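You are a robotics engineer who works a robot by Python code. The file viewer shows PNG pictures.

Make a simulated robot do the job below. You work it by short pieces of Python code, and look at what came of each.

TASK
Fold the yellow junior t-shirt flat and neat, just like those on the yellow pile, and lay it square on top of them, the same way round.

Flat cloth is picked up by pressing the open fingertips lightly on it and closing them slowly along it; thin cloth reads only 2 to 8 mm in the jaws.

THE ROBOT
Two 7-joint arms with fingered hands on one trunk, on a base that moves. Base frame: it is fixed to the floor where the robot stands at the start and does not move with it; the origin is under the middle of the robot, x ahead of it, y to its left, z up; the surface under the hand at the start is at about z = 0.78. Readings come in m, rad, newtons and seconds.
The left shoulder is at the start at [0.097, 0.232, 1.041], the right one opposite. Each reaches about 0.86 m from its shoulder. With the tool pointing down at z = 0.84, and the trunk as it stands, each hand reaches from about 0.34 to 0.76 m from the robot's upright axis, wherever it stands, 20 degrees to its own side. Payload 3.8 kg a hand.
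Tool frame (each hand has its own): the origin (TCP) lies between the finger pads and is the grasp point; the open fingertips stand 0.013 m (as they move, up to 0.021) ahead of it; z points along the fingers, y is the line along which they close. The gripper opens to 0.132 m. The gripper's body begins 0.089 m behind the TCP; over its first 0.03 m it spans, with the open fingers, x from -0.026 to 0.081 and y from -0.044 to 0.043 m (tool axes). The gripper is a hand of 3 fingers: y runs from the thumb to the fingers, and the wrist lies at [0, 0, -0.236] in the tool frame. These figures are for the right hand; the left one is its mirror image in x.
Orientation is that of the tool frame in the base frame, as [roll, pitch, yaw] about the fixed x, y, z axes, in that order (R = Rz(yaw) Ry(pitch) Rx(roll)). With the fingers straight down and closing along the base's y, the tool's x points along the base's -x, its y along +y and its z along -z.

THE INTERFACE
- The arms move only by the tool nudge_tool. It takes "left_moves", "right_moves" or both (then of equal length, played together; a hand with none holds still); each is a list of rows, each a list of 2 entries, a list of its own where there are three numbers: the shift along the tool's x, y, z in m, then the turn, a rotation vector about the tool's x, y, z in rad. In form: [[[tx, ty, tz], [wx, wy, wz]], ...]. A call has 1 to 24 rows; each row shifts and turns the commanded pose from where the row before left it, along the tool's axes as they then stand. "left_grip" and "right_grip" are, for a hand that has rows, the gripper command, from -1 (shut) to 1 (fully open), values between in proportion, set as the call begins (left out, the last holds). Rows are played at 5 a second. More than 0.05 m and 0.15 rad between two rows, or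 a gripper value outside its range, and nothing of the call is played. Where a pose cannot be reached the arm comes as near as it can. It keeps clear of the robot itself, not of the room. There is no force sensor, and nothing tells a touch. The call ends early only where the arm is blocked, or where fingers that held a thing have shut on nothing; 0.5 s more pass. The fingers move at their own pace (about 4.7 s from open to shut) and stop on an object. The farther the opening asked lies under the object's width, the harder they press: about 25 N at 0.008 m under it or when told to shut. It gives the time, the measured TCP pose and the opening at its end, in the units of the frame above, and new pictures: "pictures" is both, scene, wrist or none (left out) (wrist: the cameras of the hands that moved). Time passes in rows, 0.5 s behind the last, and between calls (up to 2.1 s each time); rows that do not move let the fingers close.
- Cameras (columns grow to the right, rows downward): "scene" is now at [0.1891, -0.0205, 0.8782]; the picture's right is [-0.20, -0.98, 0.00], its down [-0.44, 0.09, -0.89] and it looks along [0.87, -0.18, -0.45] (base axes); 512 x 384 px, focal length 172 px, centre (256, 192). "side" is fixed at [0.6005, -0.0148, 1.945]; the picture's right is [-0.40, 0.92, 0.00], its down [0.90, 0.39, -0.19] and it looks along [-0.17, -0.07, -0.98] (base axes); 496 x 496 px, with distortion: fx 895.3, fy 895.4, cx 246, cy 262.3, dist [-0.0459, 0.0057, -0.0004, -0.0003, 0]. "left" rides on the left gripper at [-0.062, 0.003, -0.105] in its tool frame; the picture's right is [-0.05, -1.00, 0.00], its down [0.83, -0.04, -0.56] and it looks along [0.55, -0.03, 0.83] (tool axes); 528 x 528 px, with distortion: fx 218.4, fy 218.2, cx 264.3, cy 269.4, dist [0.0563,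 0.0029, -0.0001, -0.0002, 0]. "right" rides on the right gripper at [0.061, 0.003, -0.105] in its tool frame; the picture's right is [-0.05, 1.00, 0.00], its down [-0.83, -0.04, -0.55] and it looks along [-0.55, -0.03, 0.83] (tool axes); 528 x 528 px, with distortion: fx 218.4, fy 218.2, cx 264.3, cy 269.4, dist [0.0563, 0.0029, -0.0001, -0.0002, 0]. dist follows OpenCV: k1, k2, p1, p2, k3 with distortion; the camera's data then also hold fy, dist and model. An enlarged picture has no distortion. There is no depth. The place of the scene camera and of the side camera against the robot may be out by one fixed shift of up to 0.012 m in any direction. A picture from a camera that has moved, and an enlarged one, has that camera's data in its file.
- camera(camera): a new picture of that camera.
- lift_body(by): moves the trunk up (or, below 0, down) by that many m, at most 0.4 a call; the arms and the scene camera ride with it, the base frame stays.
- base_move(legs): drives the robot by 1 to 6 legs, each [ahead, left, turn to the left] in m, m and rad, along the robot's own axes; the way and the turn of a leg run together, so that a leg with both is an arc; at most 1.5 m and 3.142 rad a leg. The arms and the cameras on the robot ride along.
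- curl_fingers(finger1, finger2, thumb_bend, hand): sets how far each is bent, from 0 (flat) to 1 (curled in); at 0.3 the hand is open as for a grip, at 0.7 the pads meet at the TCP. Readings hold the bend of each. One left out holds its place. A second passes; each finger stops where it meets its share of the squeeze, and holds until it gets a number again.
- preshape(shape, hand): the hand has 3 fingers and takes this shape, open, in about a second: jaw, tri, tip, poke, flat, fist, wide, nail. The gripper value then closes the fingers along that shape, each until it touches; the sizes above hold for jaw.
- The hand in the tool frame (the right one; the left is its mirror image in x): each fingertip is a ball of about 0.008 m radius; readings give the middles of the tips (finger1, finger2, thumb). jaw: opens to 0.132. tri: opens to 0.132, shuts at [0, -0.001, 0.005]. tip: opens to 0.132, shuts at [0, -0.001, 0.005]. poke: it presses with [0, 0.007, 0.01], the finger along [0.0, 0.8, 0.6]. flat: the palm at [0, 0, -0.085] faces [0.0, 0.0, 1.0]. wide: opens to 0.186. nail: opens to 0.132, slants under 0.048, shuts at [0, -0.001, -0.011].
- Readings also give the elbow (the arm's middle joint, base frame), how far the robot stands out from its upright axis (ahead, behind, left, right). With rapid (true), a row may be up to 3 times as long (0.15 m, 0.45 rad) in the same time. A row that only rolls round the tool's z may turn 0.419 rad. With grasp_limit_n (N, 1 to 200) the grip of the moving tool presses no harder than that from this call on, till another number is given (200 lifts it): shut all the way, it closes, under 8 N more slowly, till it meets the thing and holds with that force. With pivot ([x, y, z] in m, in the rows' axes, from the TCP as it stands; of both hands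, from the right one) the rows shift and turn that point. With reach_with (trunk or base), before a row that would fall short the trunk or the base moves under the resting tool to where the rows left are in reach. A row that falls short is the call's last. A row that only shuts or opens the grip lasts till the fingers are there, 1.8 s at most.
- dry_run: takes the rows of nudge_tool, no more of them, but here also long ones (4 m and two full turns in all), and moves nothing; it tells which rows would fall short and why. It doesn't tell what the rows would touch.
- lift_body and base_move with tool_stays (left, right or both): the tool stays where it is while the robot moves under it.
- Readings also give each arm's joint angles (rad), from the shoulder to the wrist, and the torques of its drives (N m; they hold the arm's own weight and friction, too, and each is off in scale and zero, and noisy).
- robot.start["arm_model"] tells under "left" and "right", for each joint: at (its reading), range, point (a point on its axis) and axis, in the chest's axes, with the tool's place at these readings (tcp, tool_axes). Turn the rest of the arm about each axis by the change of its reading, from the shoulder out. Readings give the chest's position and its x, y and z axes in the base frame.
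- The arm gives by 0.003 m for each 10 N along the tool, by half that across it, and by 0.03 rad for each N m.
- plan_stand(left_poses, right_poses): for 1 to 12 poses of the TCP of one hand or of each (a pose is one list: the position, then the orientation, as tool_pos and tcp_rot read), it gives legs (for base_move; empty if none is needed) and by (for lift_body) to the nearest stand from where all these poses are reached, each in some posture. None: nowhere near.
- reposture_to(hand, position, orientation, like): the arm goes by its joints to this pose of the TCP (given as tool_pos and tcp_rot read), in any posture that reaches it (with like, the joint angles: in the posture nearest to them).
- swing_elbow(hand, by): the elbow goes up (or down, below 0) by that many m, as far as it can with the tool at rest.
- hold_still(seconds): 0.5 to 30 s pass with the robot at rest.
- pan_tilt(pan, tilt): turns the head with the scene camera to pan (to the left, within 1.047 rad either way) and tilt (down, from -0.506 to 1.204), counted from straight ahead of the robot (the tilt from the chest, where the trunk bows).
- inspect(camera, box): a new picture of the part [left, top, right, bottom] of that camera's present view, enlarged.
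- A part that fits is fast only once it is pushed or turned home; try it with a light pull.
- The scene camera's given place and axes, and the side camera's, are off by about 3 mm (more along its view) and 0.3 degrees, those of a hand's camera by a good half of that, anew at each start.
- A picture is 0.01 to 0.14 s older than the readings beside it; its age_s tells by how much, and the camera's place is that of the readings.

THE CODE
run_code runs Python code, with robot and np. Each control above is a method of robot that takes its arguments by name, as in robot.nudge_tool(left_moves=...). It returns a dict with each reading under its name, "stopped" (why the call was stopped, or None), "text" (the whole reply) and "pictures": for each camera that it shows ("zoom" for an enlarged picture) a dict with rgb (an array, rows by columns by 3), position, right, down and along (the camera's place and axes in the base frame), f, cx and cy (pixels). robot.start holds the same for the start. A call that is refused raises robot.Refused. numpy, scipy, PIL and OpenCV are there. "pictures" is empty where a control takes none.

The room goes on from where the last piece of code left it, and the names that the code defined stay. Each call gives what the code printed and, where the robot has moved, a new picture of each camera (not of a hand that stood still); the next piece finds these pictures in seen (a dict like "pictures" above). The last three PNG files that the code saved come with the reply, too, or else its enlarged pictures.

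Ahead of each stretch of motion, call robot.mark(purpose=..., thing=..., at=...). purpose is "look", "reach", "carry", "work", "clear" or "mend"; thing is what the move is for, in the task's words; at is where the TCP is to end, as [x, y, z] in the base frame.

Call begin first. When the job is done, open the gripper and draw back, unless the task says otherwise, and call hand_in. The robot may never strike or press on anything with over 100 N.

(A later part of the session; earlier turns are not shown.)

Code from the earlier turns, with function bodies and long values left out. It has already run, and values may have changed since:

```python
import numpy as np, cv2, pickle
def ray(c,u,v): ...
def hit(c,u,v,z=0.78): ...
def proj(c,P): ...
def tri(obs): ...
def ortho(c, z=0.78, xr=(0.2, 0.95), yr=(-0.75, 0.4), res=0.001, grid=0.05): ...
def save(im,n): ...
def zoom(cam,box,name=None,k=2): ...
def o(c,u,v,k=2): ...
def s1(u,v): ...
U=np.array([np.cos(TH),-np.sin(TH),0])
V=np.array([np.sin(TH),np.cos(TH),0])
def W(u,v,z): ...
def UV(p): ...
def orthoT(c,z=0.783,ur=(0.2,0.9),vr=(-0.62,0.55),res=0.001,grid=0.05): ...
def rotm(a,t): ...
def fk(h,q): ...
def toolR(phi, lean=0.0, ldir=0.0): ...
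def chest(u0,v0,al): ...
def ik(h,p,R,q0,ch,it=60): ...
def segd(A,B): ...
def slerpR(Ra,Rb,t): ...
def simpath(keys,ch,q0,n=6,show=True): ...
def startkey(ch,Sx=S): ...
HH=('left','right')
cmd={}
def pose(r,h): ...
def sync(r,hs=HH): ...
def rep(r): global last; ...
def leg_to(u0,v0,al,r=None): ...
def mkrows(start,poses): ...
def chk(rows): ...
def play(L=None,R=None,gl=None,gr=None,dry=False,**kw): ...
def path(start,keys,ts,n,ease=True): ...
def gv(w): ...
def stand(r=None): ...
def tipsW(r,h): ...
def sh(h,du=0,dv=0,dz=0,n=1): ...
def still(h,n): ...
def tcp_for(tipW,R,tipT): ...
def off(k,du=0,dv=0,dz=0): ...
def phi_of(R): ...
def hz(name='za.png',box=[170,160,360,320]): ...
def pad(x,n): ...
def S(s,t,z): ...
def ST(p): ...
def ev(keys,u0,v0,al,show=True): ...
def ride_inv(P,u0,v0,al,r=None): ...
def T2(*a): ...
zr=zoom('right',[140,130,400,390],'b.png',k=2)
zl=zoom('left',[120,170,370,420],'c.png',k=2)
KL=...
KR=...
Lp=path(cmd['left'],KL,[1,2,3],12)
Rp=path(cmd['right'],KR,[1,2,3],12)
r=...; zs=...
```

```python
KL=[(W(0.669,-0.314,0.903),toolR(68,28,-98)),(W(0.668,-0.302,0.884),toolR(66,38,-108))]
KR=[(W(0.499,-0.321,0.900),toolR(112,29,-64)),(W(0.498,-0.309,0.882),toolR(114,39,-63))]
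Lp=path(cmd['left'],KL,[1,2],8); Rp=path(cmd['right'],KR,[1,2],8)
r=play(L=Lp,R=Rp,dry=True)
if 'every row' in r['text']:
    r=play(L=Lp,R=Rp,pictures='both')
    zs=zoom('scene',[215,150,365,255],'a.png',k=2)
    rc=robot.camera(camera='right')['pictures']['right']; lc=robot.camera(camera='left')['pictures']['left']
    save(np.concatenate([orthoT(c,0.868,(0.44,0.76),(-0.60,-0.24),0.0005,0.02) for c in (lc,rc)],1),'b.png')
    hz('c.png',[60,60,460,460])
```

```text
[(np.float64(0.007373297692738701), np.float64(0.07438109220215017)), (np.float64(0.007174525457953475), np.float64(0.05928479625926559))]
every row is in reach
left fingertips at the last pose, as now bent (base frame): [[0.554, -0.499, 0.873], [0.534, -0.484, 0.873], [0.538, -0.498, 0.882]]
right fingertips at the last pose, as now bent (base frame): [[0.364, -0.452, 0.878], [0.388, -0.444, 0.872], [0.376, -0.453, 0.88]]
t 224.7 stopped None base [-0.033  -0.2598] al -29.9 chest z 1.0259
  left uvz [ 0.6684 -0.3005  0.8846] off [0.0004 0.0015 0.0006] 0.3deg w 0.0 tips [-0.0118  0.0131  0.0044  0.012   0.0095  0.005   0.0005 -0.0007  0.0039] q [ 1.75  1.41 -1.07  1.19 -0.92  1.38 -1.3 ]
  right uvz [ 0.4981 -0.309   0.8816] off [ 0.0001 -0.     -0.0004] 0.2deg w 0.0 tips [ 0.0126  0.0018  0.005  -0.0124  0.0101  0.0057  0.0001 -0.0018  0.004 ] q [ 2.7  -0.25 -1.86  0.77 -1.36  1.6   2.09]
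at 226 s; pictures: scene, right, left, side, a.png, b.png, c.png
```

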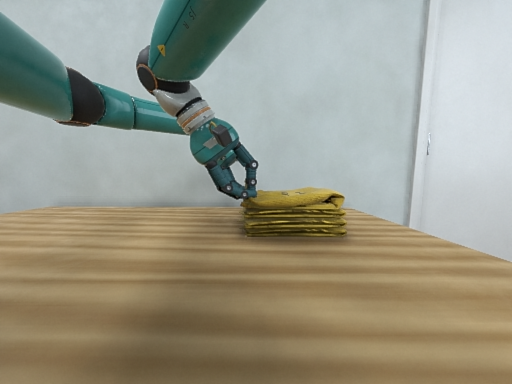

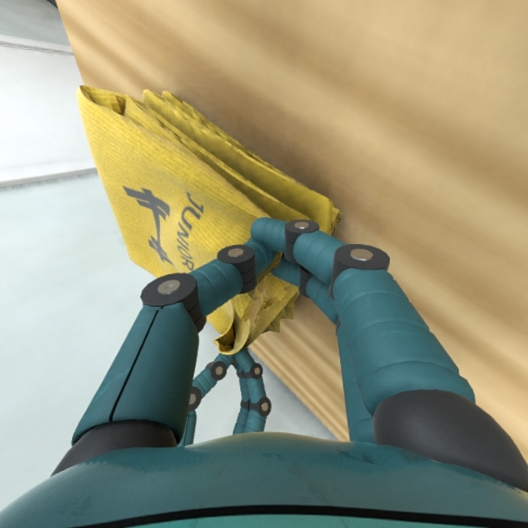

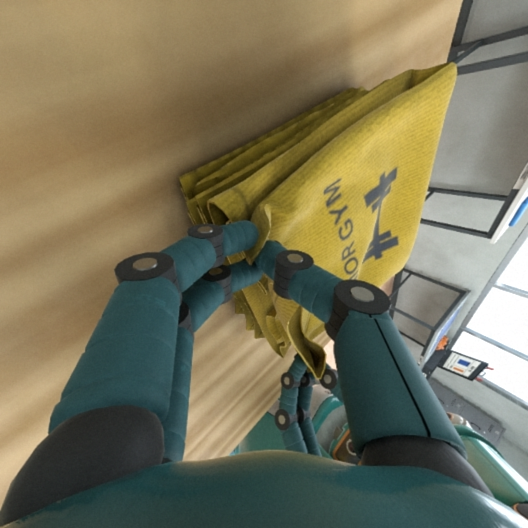

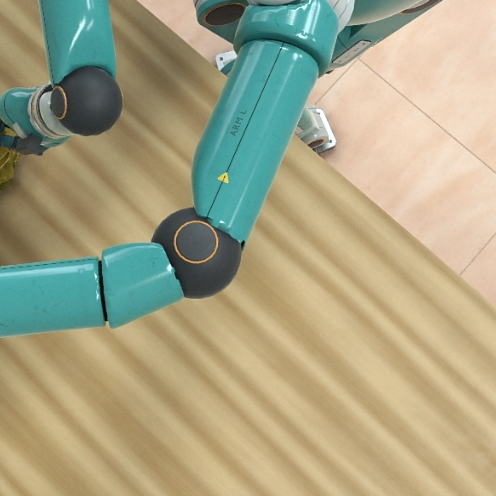

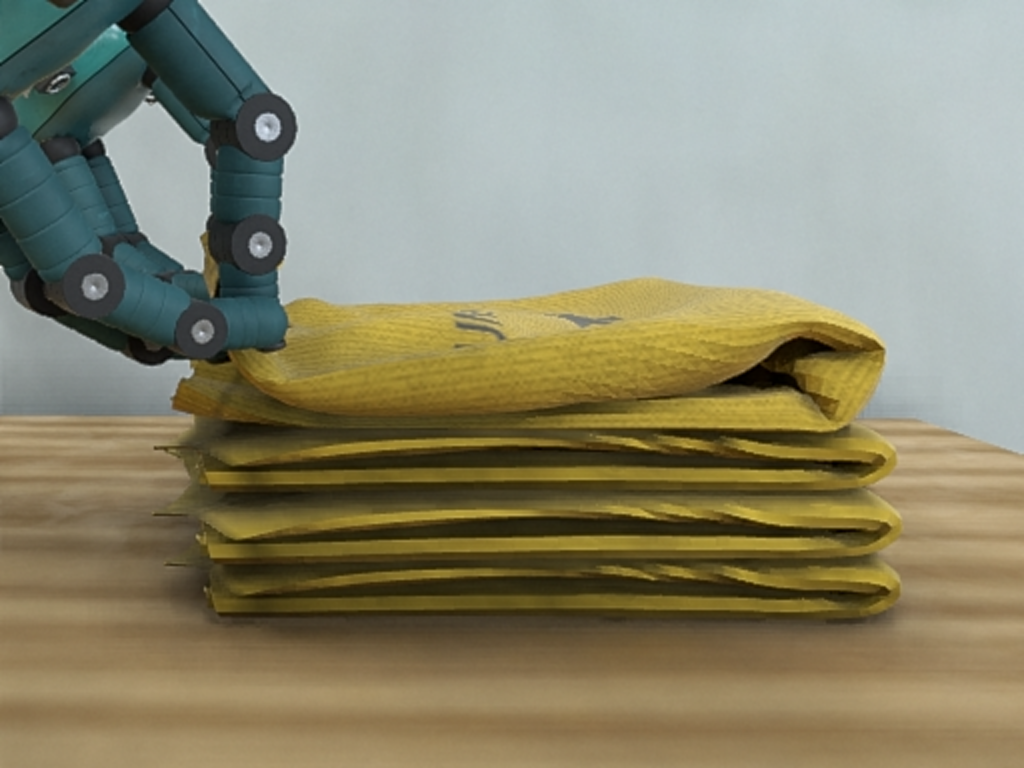

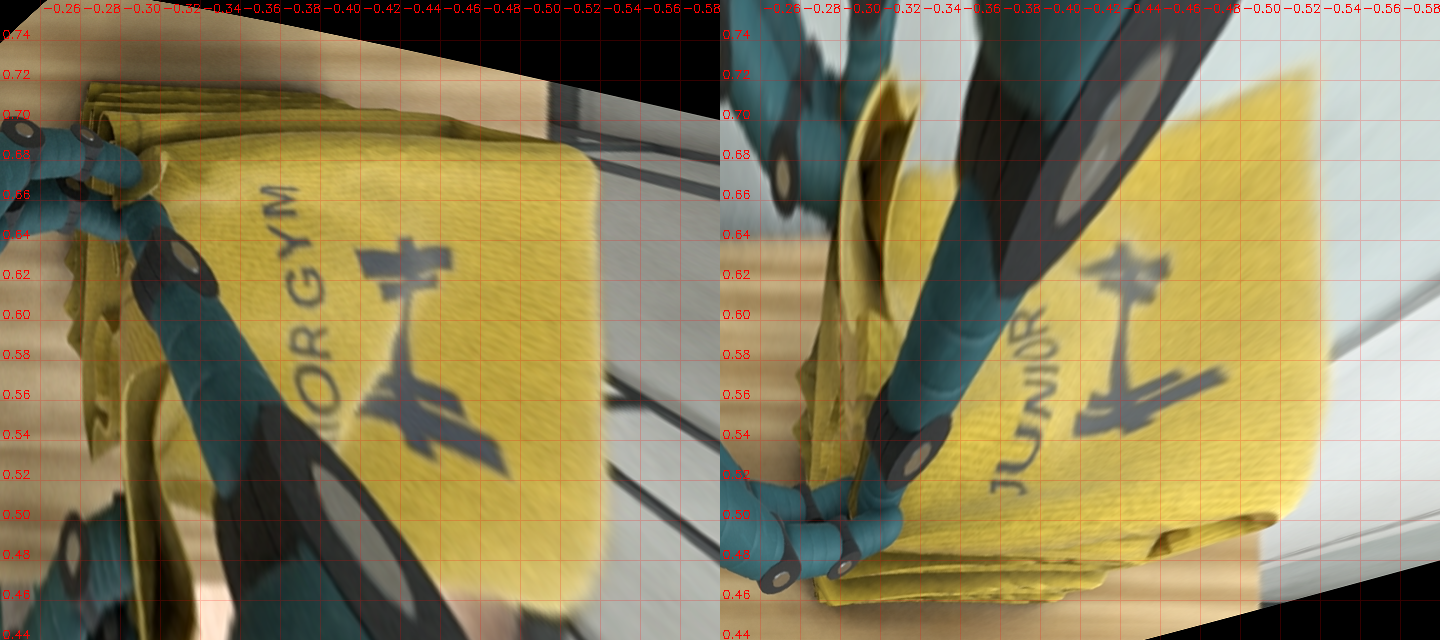

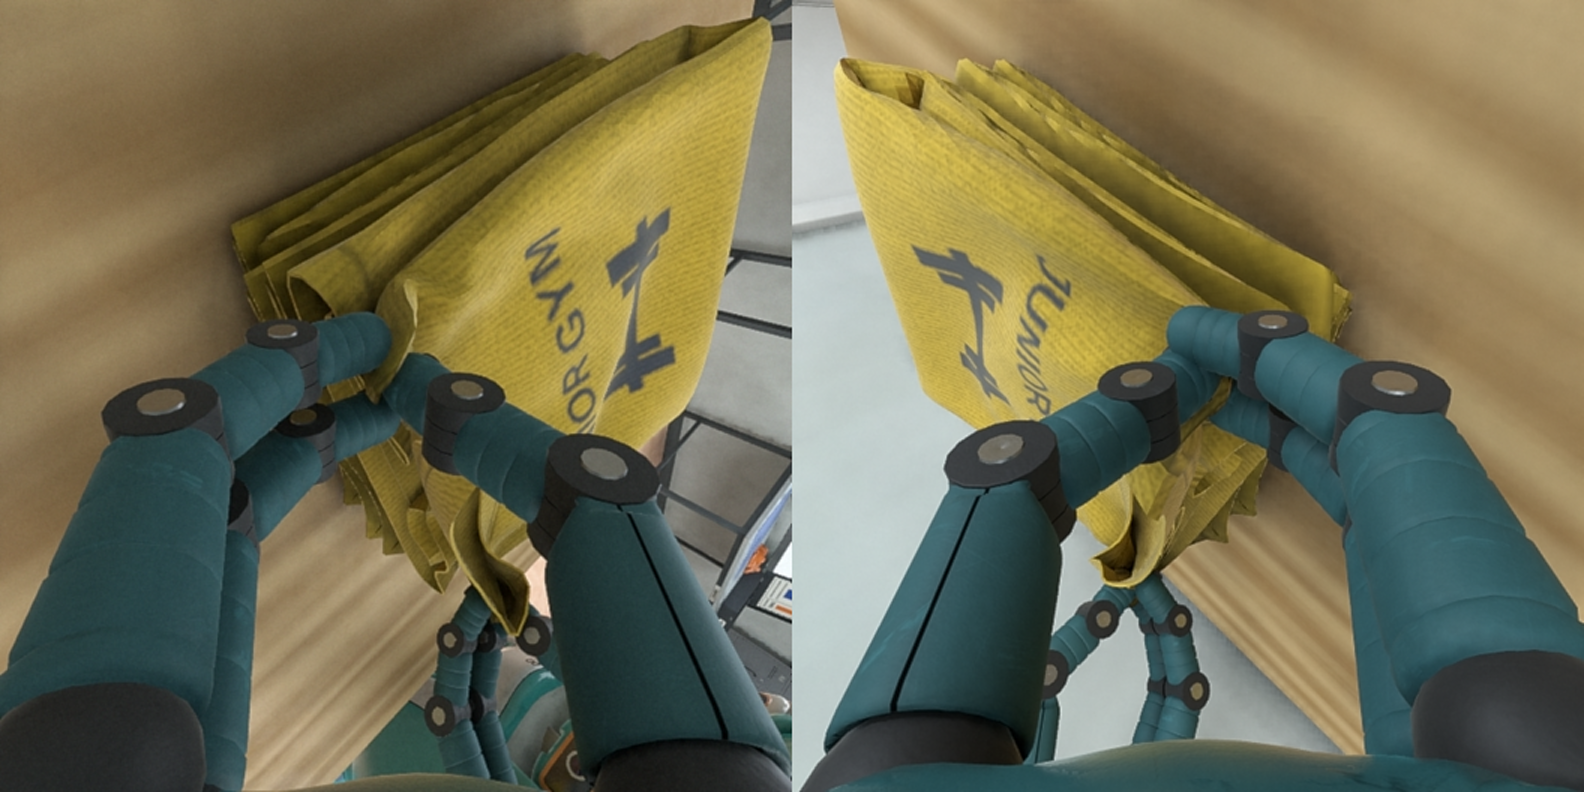

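```python
r=robot.base_move(legs=[leg_to(-0.014,-0.20,-20)],tool_stays='both'); sync(r); rep(r)
tT=[0,-0.0215,0.004]
def kf(p,R): return (tcp_for(p,R,tT),R)
R1=toolR(108,24,-68); L1=toolR(72,24,-105)
for h in HH: print(h,np.round([UV(t) for t in tipsW(r,h)],4))
Rp=path(cmd['right'],[kf(W(0.508,-0.318,0.884),R1)],[1],6,ease=False); Rp+=path(Rp[-1],[kf(W(0.525,-0.278,0.880),R1),kf(W(0.525,-0.258,0.90),R1),kf(W(0.525,-0.255,0.935),R1)],[1.6,2.3,3],10)
Lp=path(cmd['left'],[kf(W(0.658,-0.309,0.887),L1)],[1],6,ease=False); Lp+=path(Lp[-1],[kf(W(0.645,-0.272,0.884),L1),kf(W(0.648,-0.252,0.904),L1),kf(W(0.655,-0.25,0.94),L1)],[1.6,2.3,3],10)
r=play(L=Lp,R=Rp,dry=True)
```

```text
t 230.6 stopped None base [-0.0138 -0.2002] al -20.2 chest z 1.0261
  left uvz [ 0.6672 -0.3033  0.8842] off [0. 0. 0.] 0.0deg w 0.0 tips [-0.0118  0.0131  0.0044  0.012   0.0095  0.005   0.0005 -0.0007  0.0039] q [ 1.93  1.   -1.13  1.   -1.03  1.38 -1.23]
  right uvz [ 0.4976 -0.3111  0.8822] off [0. 0. 0.] 0.0deg w 0.0 tips [ 0.0126  0.0018  0.005  -0.0124  0.0101  0.0057  0.0001 -0.0018  0.004 ] q [ 2.71  0.2  -1.93  1.39 -1.37  1.52  2.38]
left [[ 0.6817 -0.3012  0.8735]
 [ 0.6584 -0.2949  0.8737]
 [ 0.6657 -0.3059  0.8815]]
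right [[ 0.4871 -0.3179  0.8768]
 [ 0.5074 -0.3019  0.8718]
 [ 0.4992 -0.3146  0.8802]]
[(np.float64(0.016912910527698104), np.float64(0.044288181117796574)), (np.float64(0.01658596244927926), np.float64(0.046697587178800765))]
every row is in reach
left fingertips at the last pose, as now bent (base frame): [[0.572, -0.425, 0.925], [0.551, -0.413, 0.926], [0.554, -0.428, 0.932]]
right fingertips at the last pose, as now bent (base frame): [[0.407, -0.386, 0.926], [0.431, -0.378, 0.921], [0.419, -0.388, 0.927]]
at 231 s; pictures: scene, side
```

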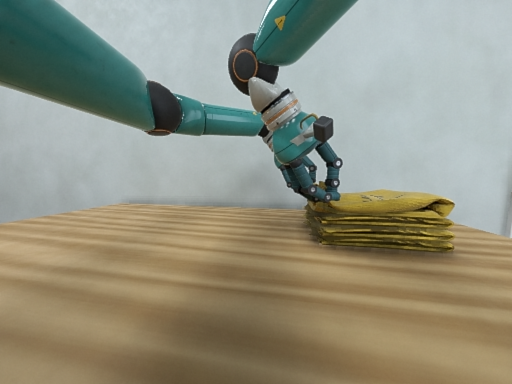

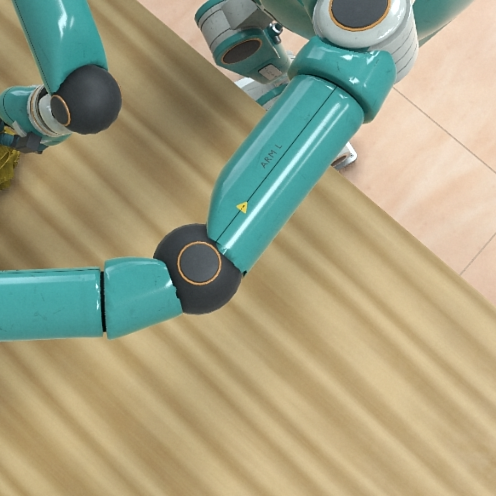

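```python
robot.mark(purpose='clear',thing='yellow junior t-shirt on the yellow pile',at=list(map(float,Rp[-1][0])))
r=play(L=Lp[:6],R=Rp[:6],gl=gv(0.025),gr=gv(0.025),pictures='both')
zs=zoom('scene',[290,150,470,270],'a.png',k=2)
hz('c.png',[120,120,420,420])
```

```text
t 232.6 stopped None base [-0.0139 -0.2001] al -20.2 chest z 1.0261
  left uvz [ 0.6645 -0.2889  0.8819] off [-0.0001 -0.0001 -0.    ] 0.5deg w 0.0255 tips [-0.0123  0.0219  0.006   0.012   0.0209  0.0054  0.0003 -0.0224  0.0041] q [ 2.04  1.01 -1.25  1.09 -1.18  1.42 -0.99]
  right uvz [ 0.5014 -0.2974  0.879 ] off [-0.      0.0004  0.0001] 0.2deg w 0.0246 tips [ 0.0119  0.0204  0.005  -0.0111  0.0211  0.0054  0.0004 -0.0225  0.0042] q [ 2.64  0.28 -1.84  1.3  -1.25  1.48  2.33]
at 233 s; pictures: scene, right, left, side, a.png, c.png
```

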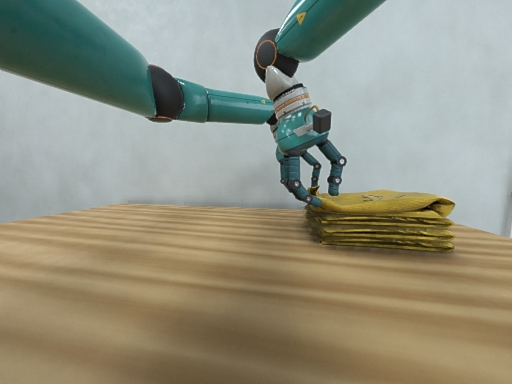

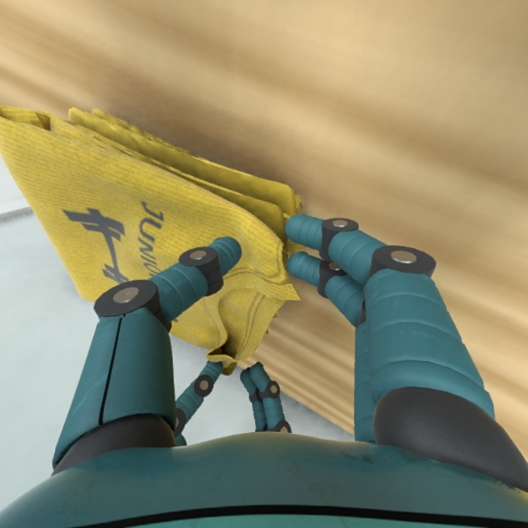

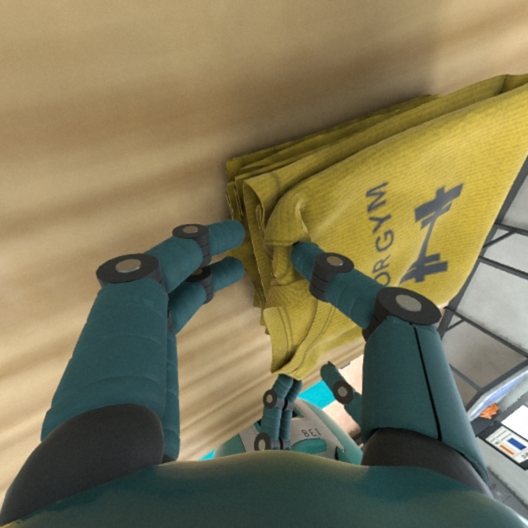

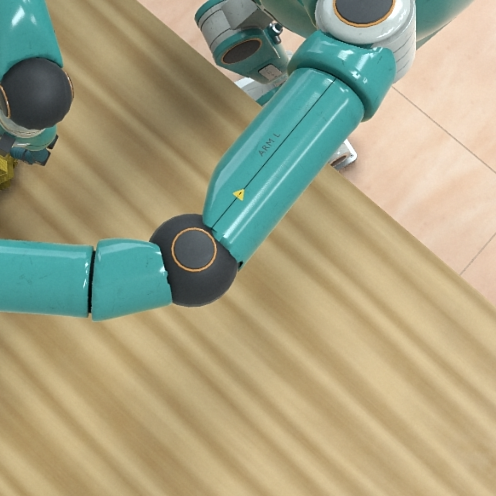

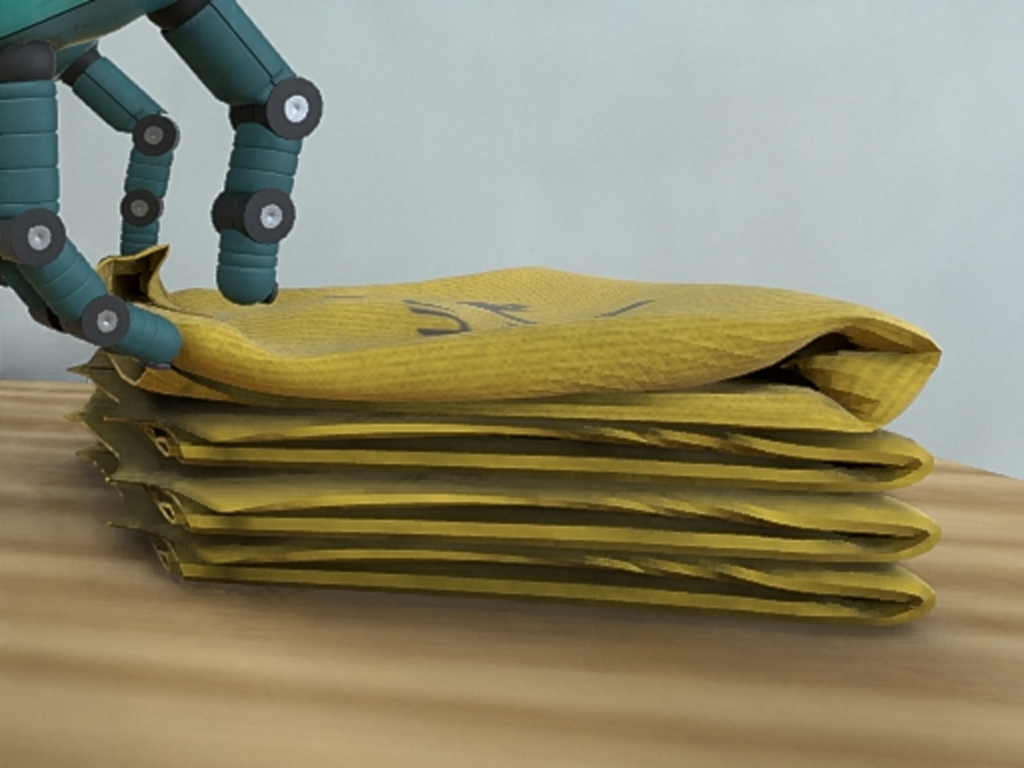

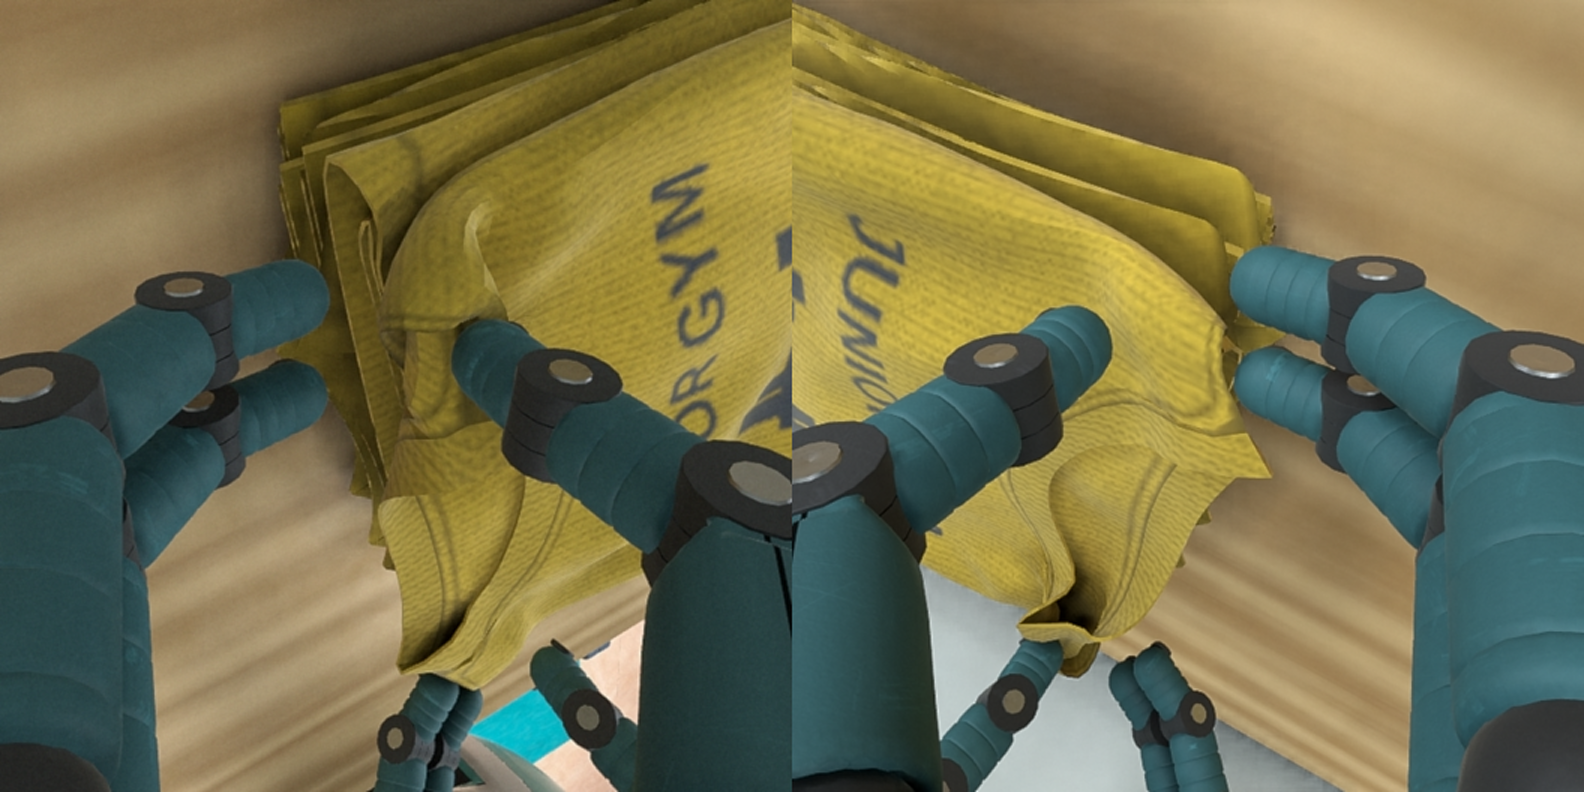

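```python
r=play(L=Lp[6:],R=Rp[6:],pictures='both')
zs=zoom('scene',[290,150,470,270],'a.png',k=2)
hz('c.png',[100,100,440,440])
```

```text
t 235.0 stopped None base [-0.0139 -0.2001] al -20.2 chest z 1.0261
  left uvz [ 0.6615 -0.2293  0.935 ] off [-0.0001  0.0005  0.0001] 0.5deg w 0.0255 tips [-0.0123  0.0219  0.006   0.012   0.0209  0.0054  0.0003 -0.0224  0.0041] q [ 2.07  1.16 -1.19  1.17 -1.15  1.53 -1.  ]
  right uvz [ 0.5179 -0.2339  0.93  ] off [-0.0005  0.0009  0.0001] 0.2deg w 0.0246 tips [ 0.0119  0.0204  0.005  -0.0111  0.0211  0.0054  0.0004 -0.0225  0.0042] q [ 2.68  0.07 -1.77  0.92 -1.2   1.64  2.18]
at 235 s; pictures: scene, right, left, side, a.png, c.png
```

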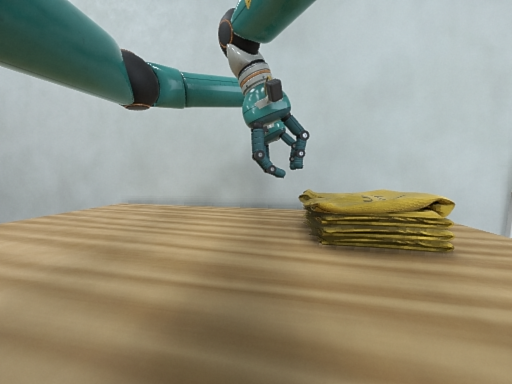

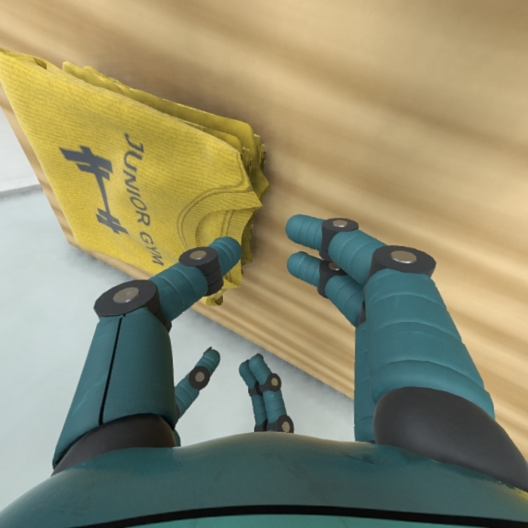

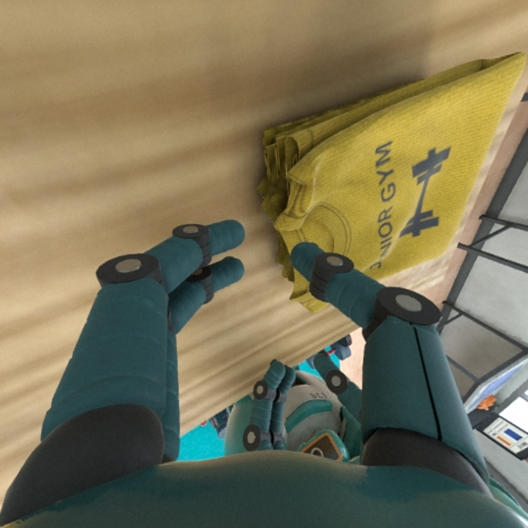

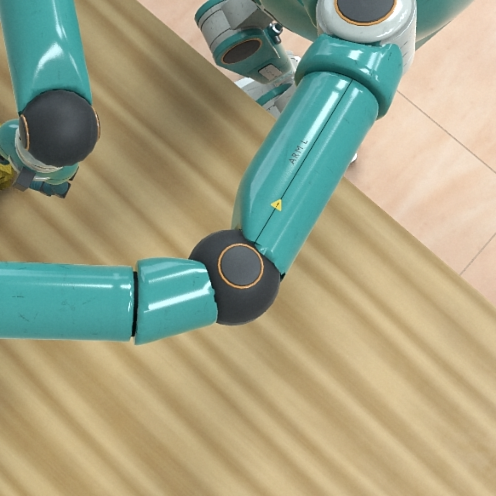

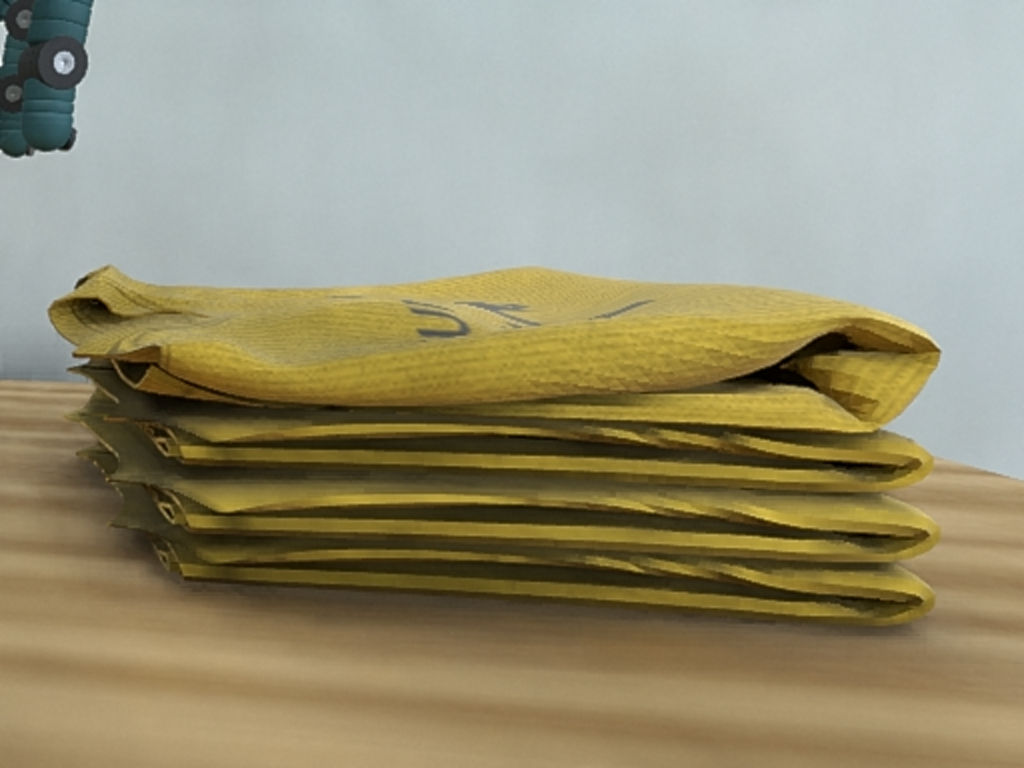

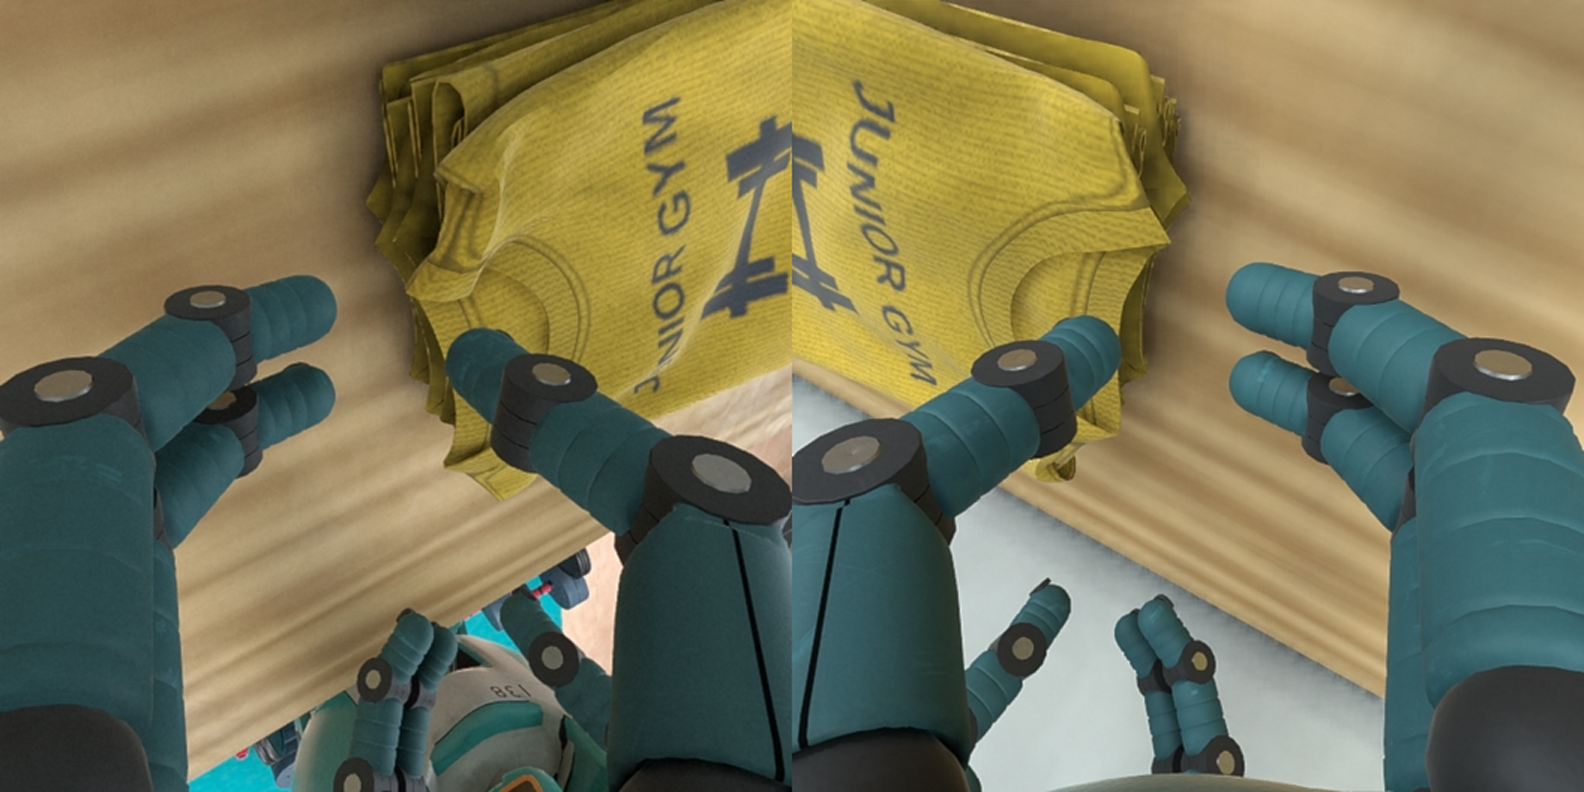

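```python
zr=zoom('right',[0,30,300,330],'a.png',k=2)
zl=zoom('left',[240,35,528,323],'b.png',k=2)
rc=robot.camera(camera='right')['pictures']['right']; lc=robot.camera(camera='left')['pictures']['left']
save(np.concatenate([orthoT(c,0.868,(0.44,0.76),(-0.58,-0.24),0.0005,0.02) for c in (lc,rc)],1),'c.png')
print(UV(zs['position']),UV(zr['position']),UV(zl['position']))
```

```text
[ 0.1742 -0.2171  0.9146] [ 0.4423 -0.2106  1.0236] [ 0.7311 -0.2028  1.0309]
at 235 s; pictures: a.png, b.png, c.png
```

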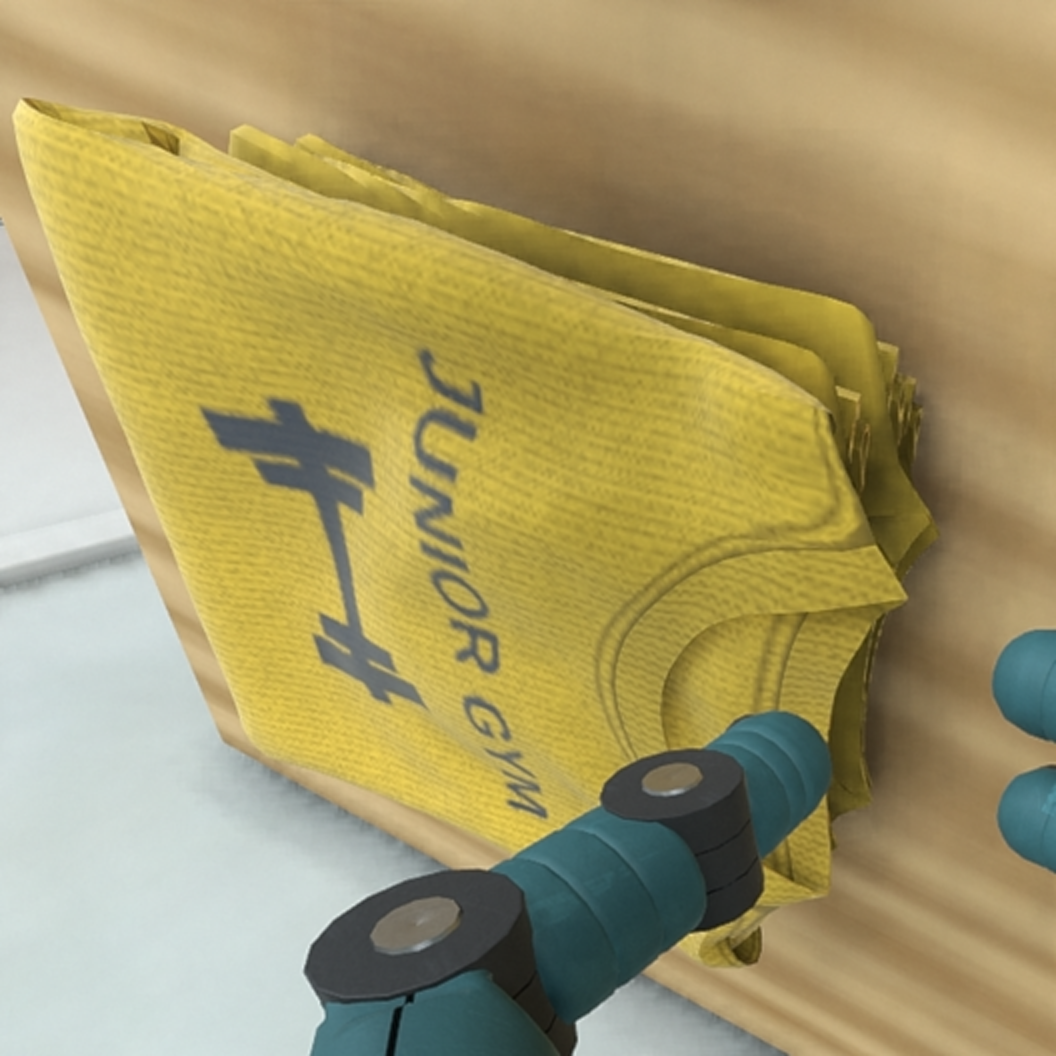

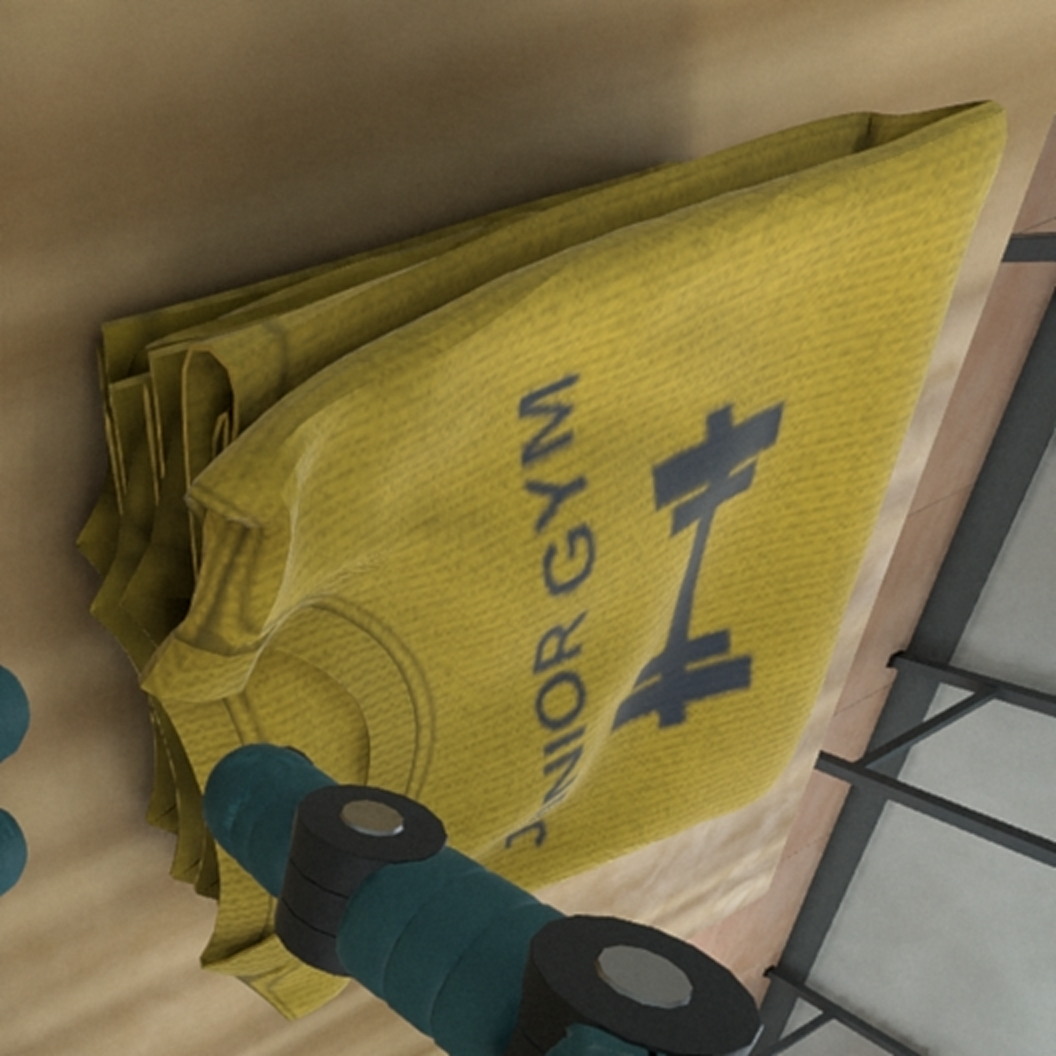

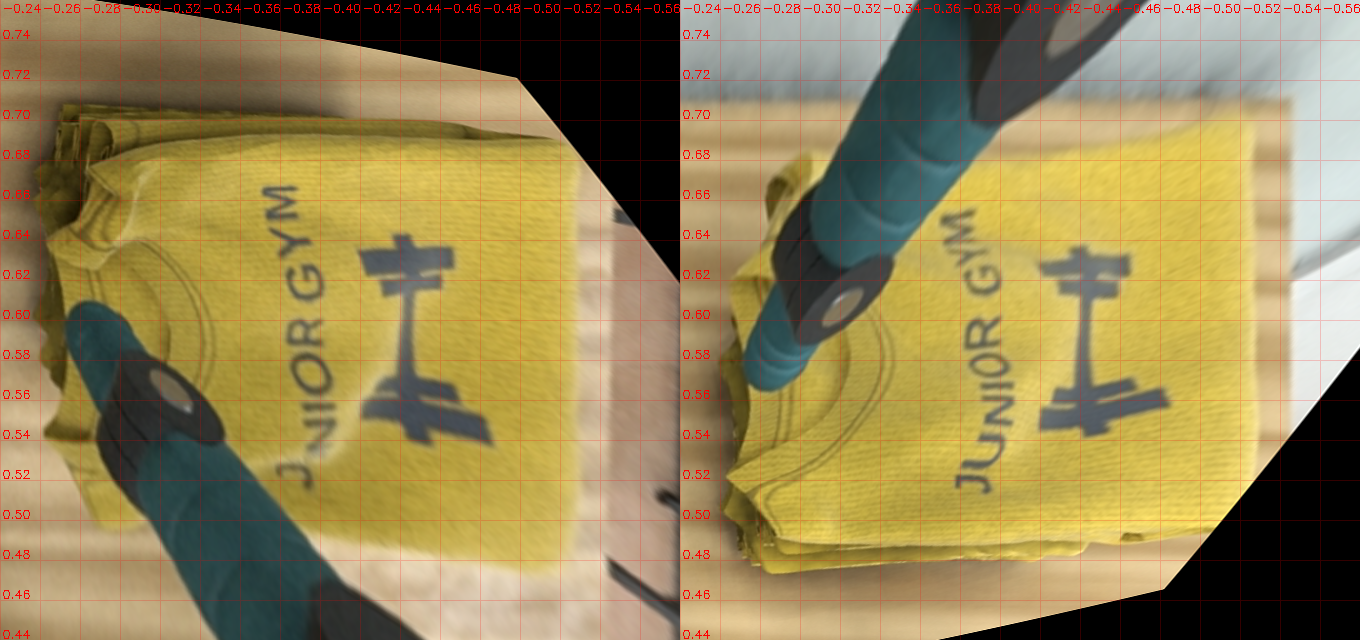

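```python
for n,a,b in [('near neck pt',(906,598),(203,963)),('near shoulder',(820,403),(290,1020)),('M top',(546,817),(520,398)),('J',(420,352),(540,845)),('bar near-low corner',(202,408),(750,685)),('bar near-top',(370,450),(615,725)),('bar far-top',(425,706),(655,467)),('bar far-low',(315,635),(783,405)),('collar front',(662,700),(370,750)),('far shoulder',(755,963),(190,495)),('far neck',(828,895),(142,685))]:
    print(n,end=' '); T2((zr,*a),(zl,*b))
print('near fold corner',end=' '); T2((zr,15,110),(zs,940,352))
for (x,y,u_) in [(535,268,0.69),(535,268,0.6),(850,305,0.51),(600,320,0.51),(105,266,0.67),(400,425,0.5),(700,437,0.5)]:
    d=ray(zs,x/2,y/2); p=np.array(zs['position']); print((x,y),np.round(UV(p+d*(u_-p@U)/(d@U)),3))
```

```text
near neck pt [ 0.5285 -0.2667  0.8559] [array([-0.4, -0.1]), array([-0.3,  0.1])]
near shoulder [ 0.4921 -0.2901  0.8657] [array([1.2, 0.3]), array([ 0.7, -0.1])]
M top [ 0.6631 -0.379   0.8598] [array([-0.9,  0.1]), array([-1.4,  0.2])]
J [ 0.5146 -0.3944  0.8682] [array([-0.1,  0. ]), array([-0.1,  0. ])]
bar near-low corner [ 0.5499 -0.468   0.878 ] [array([-2.1, -0. ]), array([-1.6, -0.1])]
bar near-top [ 0.5485 -0.4248  0.8646] [array([-2.5, -0.1]), array([-2. , -0.1])]
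bar far-top [ 0.633  -0.4227  0.8652] [array([-1.4,  0.1]), array([-1.8,  0.2])]
bar far-low [ 0.6317 -0.477   0.8608] [array([-1.6,  0.2]), array([-2. ,  0.2])]
collar front [ 0.5848 -0.3286  0.8628] [array([-1.1, -0.1]), array([-1.1,  0.1])]
far shoulder [ 0.673  -0.285   0.8651] [array([-0.1, -0. ]), array([-0.1,  0. ])]
far neck [ 0.6319 -0.2674  0.858 ] [array([-0.1, -0. ]), array([-0.2,  0.1])]
near fold corner [ 0.4976 -0.5035  0.8704] [array([15.2,  6.2]), array([ 8.1, -6.5])]
(535, 268) [ 0.69  -0.496  0.875]
(535, 268) [ 0.6   -0.447  0.882]
(850, 305) [ 0.51  -0.486  0.878]
(600, 320) [ 0.51  -0.418  0.872]
(105, 266) [ 0.67  -0.292  0.875]
(400, 425) [ 0.5   -0.358  0.839]
(700, 437) [ 0.5   -0.442  0.839]
at 235 s; pictures: none, as the robot has not moved
```

```python
RP=toolR(198); LP=toolR(88,4,-20)
pR=W(0.562,-0.470,0.856); pL=W(0.657,-0.327,0.860)
robot.mark(purpose='work',thing='pat the folded yellow junior t-shirt flat',at=list(map(float,pR)))
Rp=path(cmd['right'],[(W(0.53,-0.36,0.94),toolR(155,11,-68)),(pR+W(0,0.004,0.06),RP),(pR,RP)],[1.2,2.4,3.4],21)
Lp=path(cmd['left'],[(W(0.662,-0.26,0.938),toolR(79,15,-95)),(pL+W(0,0.003,0.055),LP),(pL,LP)],[1.2,2.4,3.4],21)
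r=play(L=Lp,R=Rp,dry=True)
if 'every row' in r['text']:
    r=play(L=Lp,R=Rp,gl=gv(0.04),gr=gv(0.07),pictures='both')
    zs=zoom('scene',[290,150,470,270],'a.png',k=2)
    hz('c.png',[60,60,460,460])
```

```text
[(np.float64(0.01524288535408644), np.float64(0.05073994022390661)), (np.float64(0.024793037176426787), np.float64(0.13831736094261457))]
every row is in reach
left fingertips at the last pose, as now bent (base frame): [[0.54, -0.502, 0.854], [0.518, -0.493, 0.854], [0.514, -0.538, 0.856]]
right fingertips at the last pose, as now bent (base frame): [[0.366, -0.634, 0.851], [0.365, -0.61, 0.851], [0.408, -0.622, 0.852]]
t 239.6 stopped None base [-0.0139 -0.2001] al -20.2 chest z 1.0264
  left uvz [ 0.6572 -0.3267  0.8645] off [0.0002 0.0003 0.0045] 0.4deg w 0.0398 tips [-0.012   0.0266  0.0052  0.012   0.0262  0.0054 -0.0002 -0.0289  0.0039] q [ 2.2   0.75 -1.45  0.99 -1.43  1.54 -0.53]
  right uvz [ 0.5622 -0.4689  0.8615] off [0.0002 0.0011 0.0055] 0.1deg w 0.0694 tips [ 0.0122  0.043   0.005  -0.0117  0.0433  0.0049 -0.0001 -0.0433  0.0036] q [ 2.29  0.67 -1.6   1.04 -1.25  1.51  0.18]
at 240 s; pictures: scene, right, left, side, a.png, c.png
```

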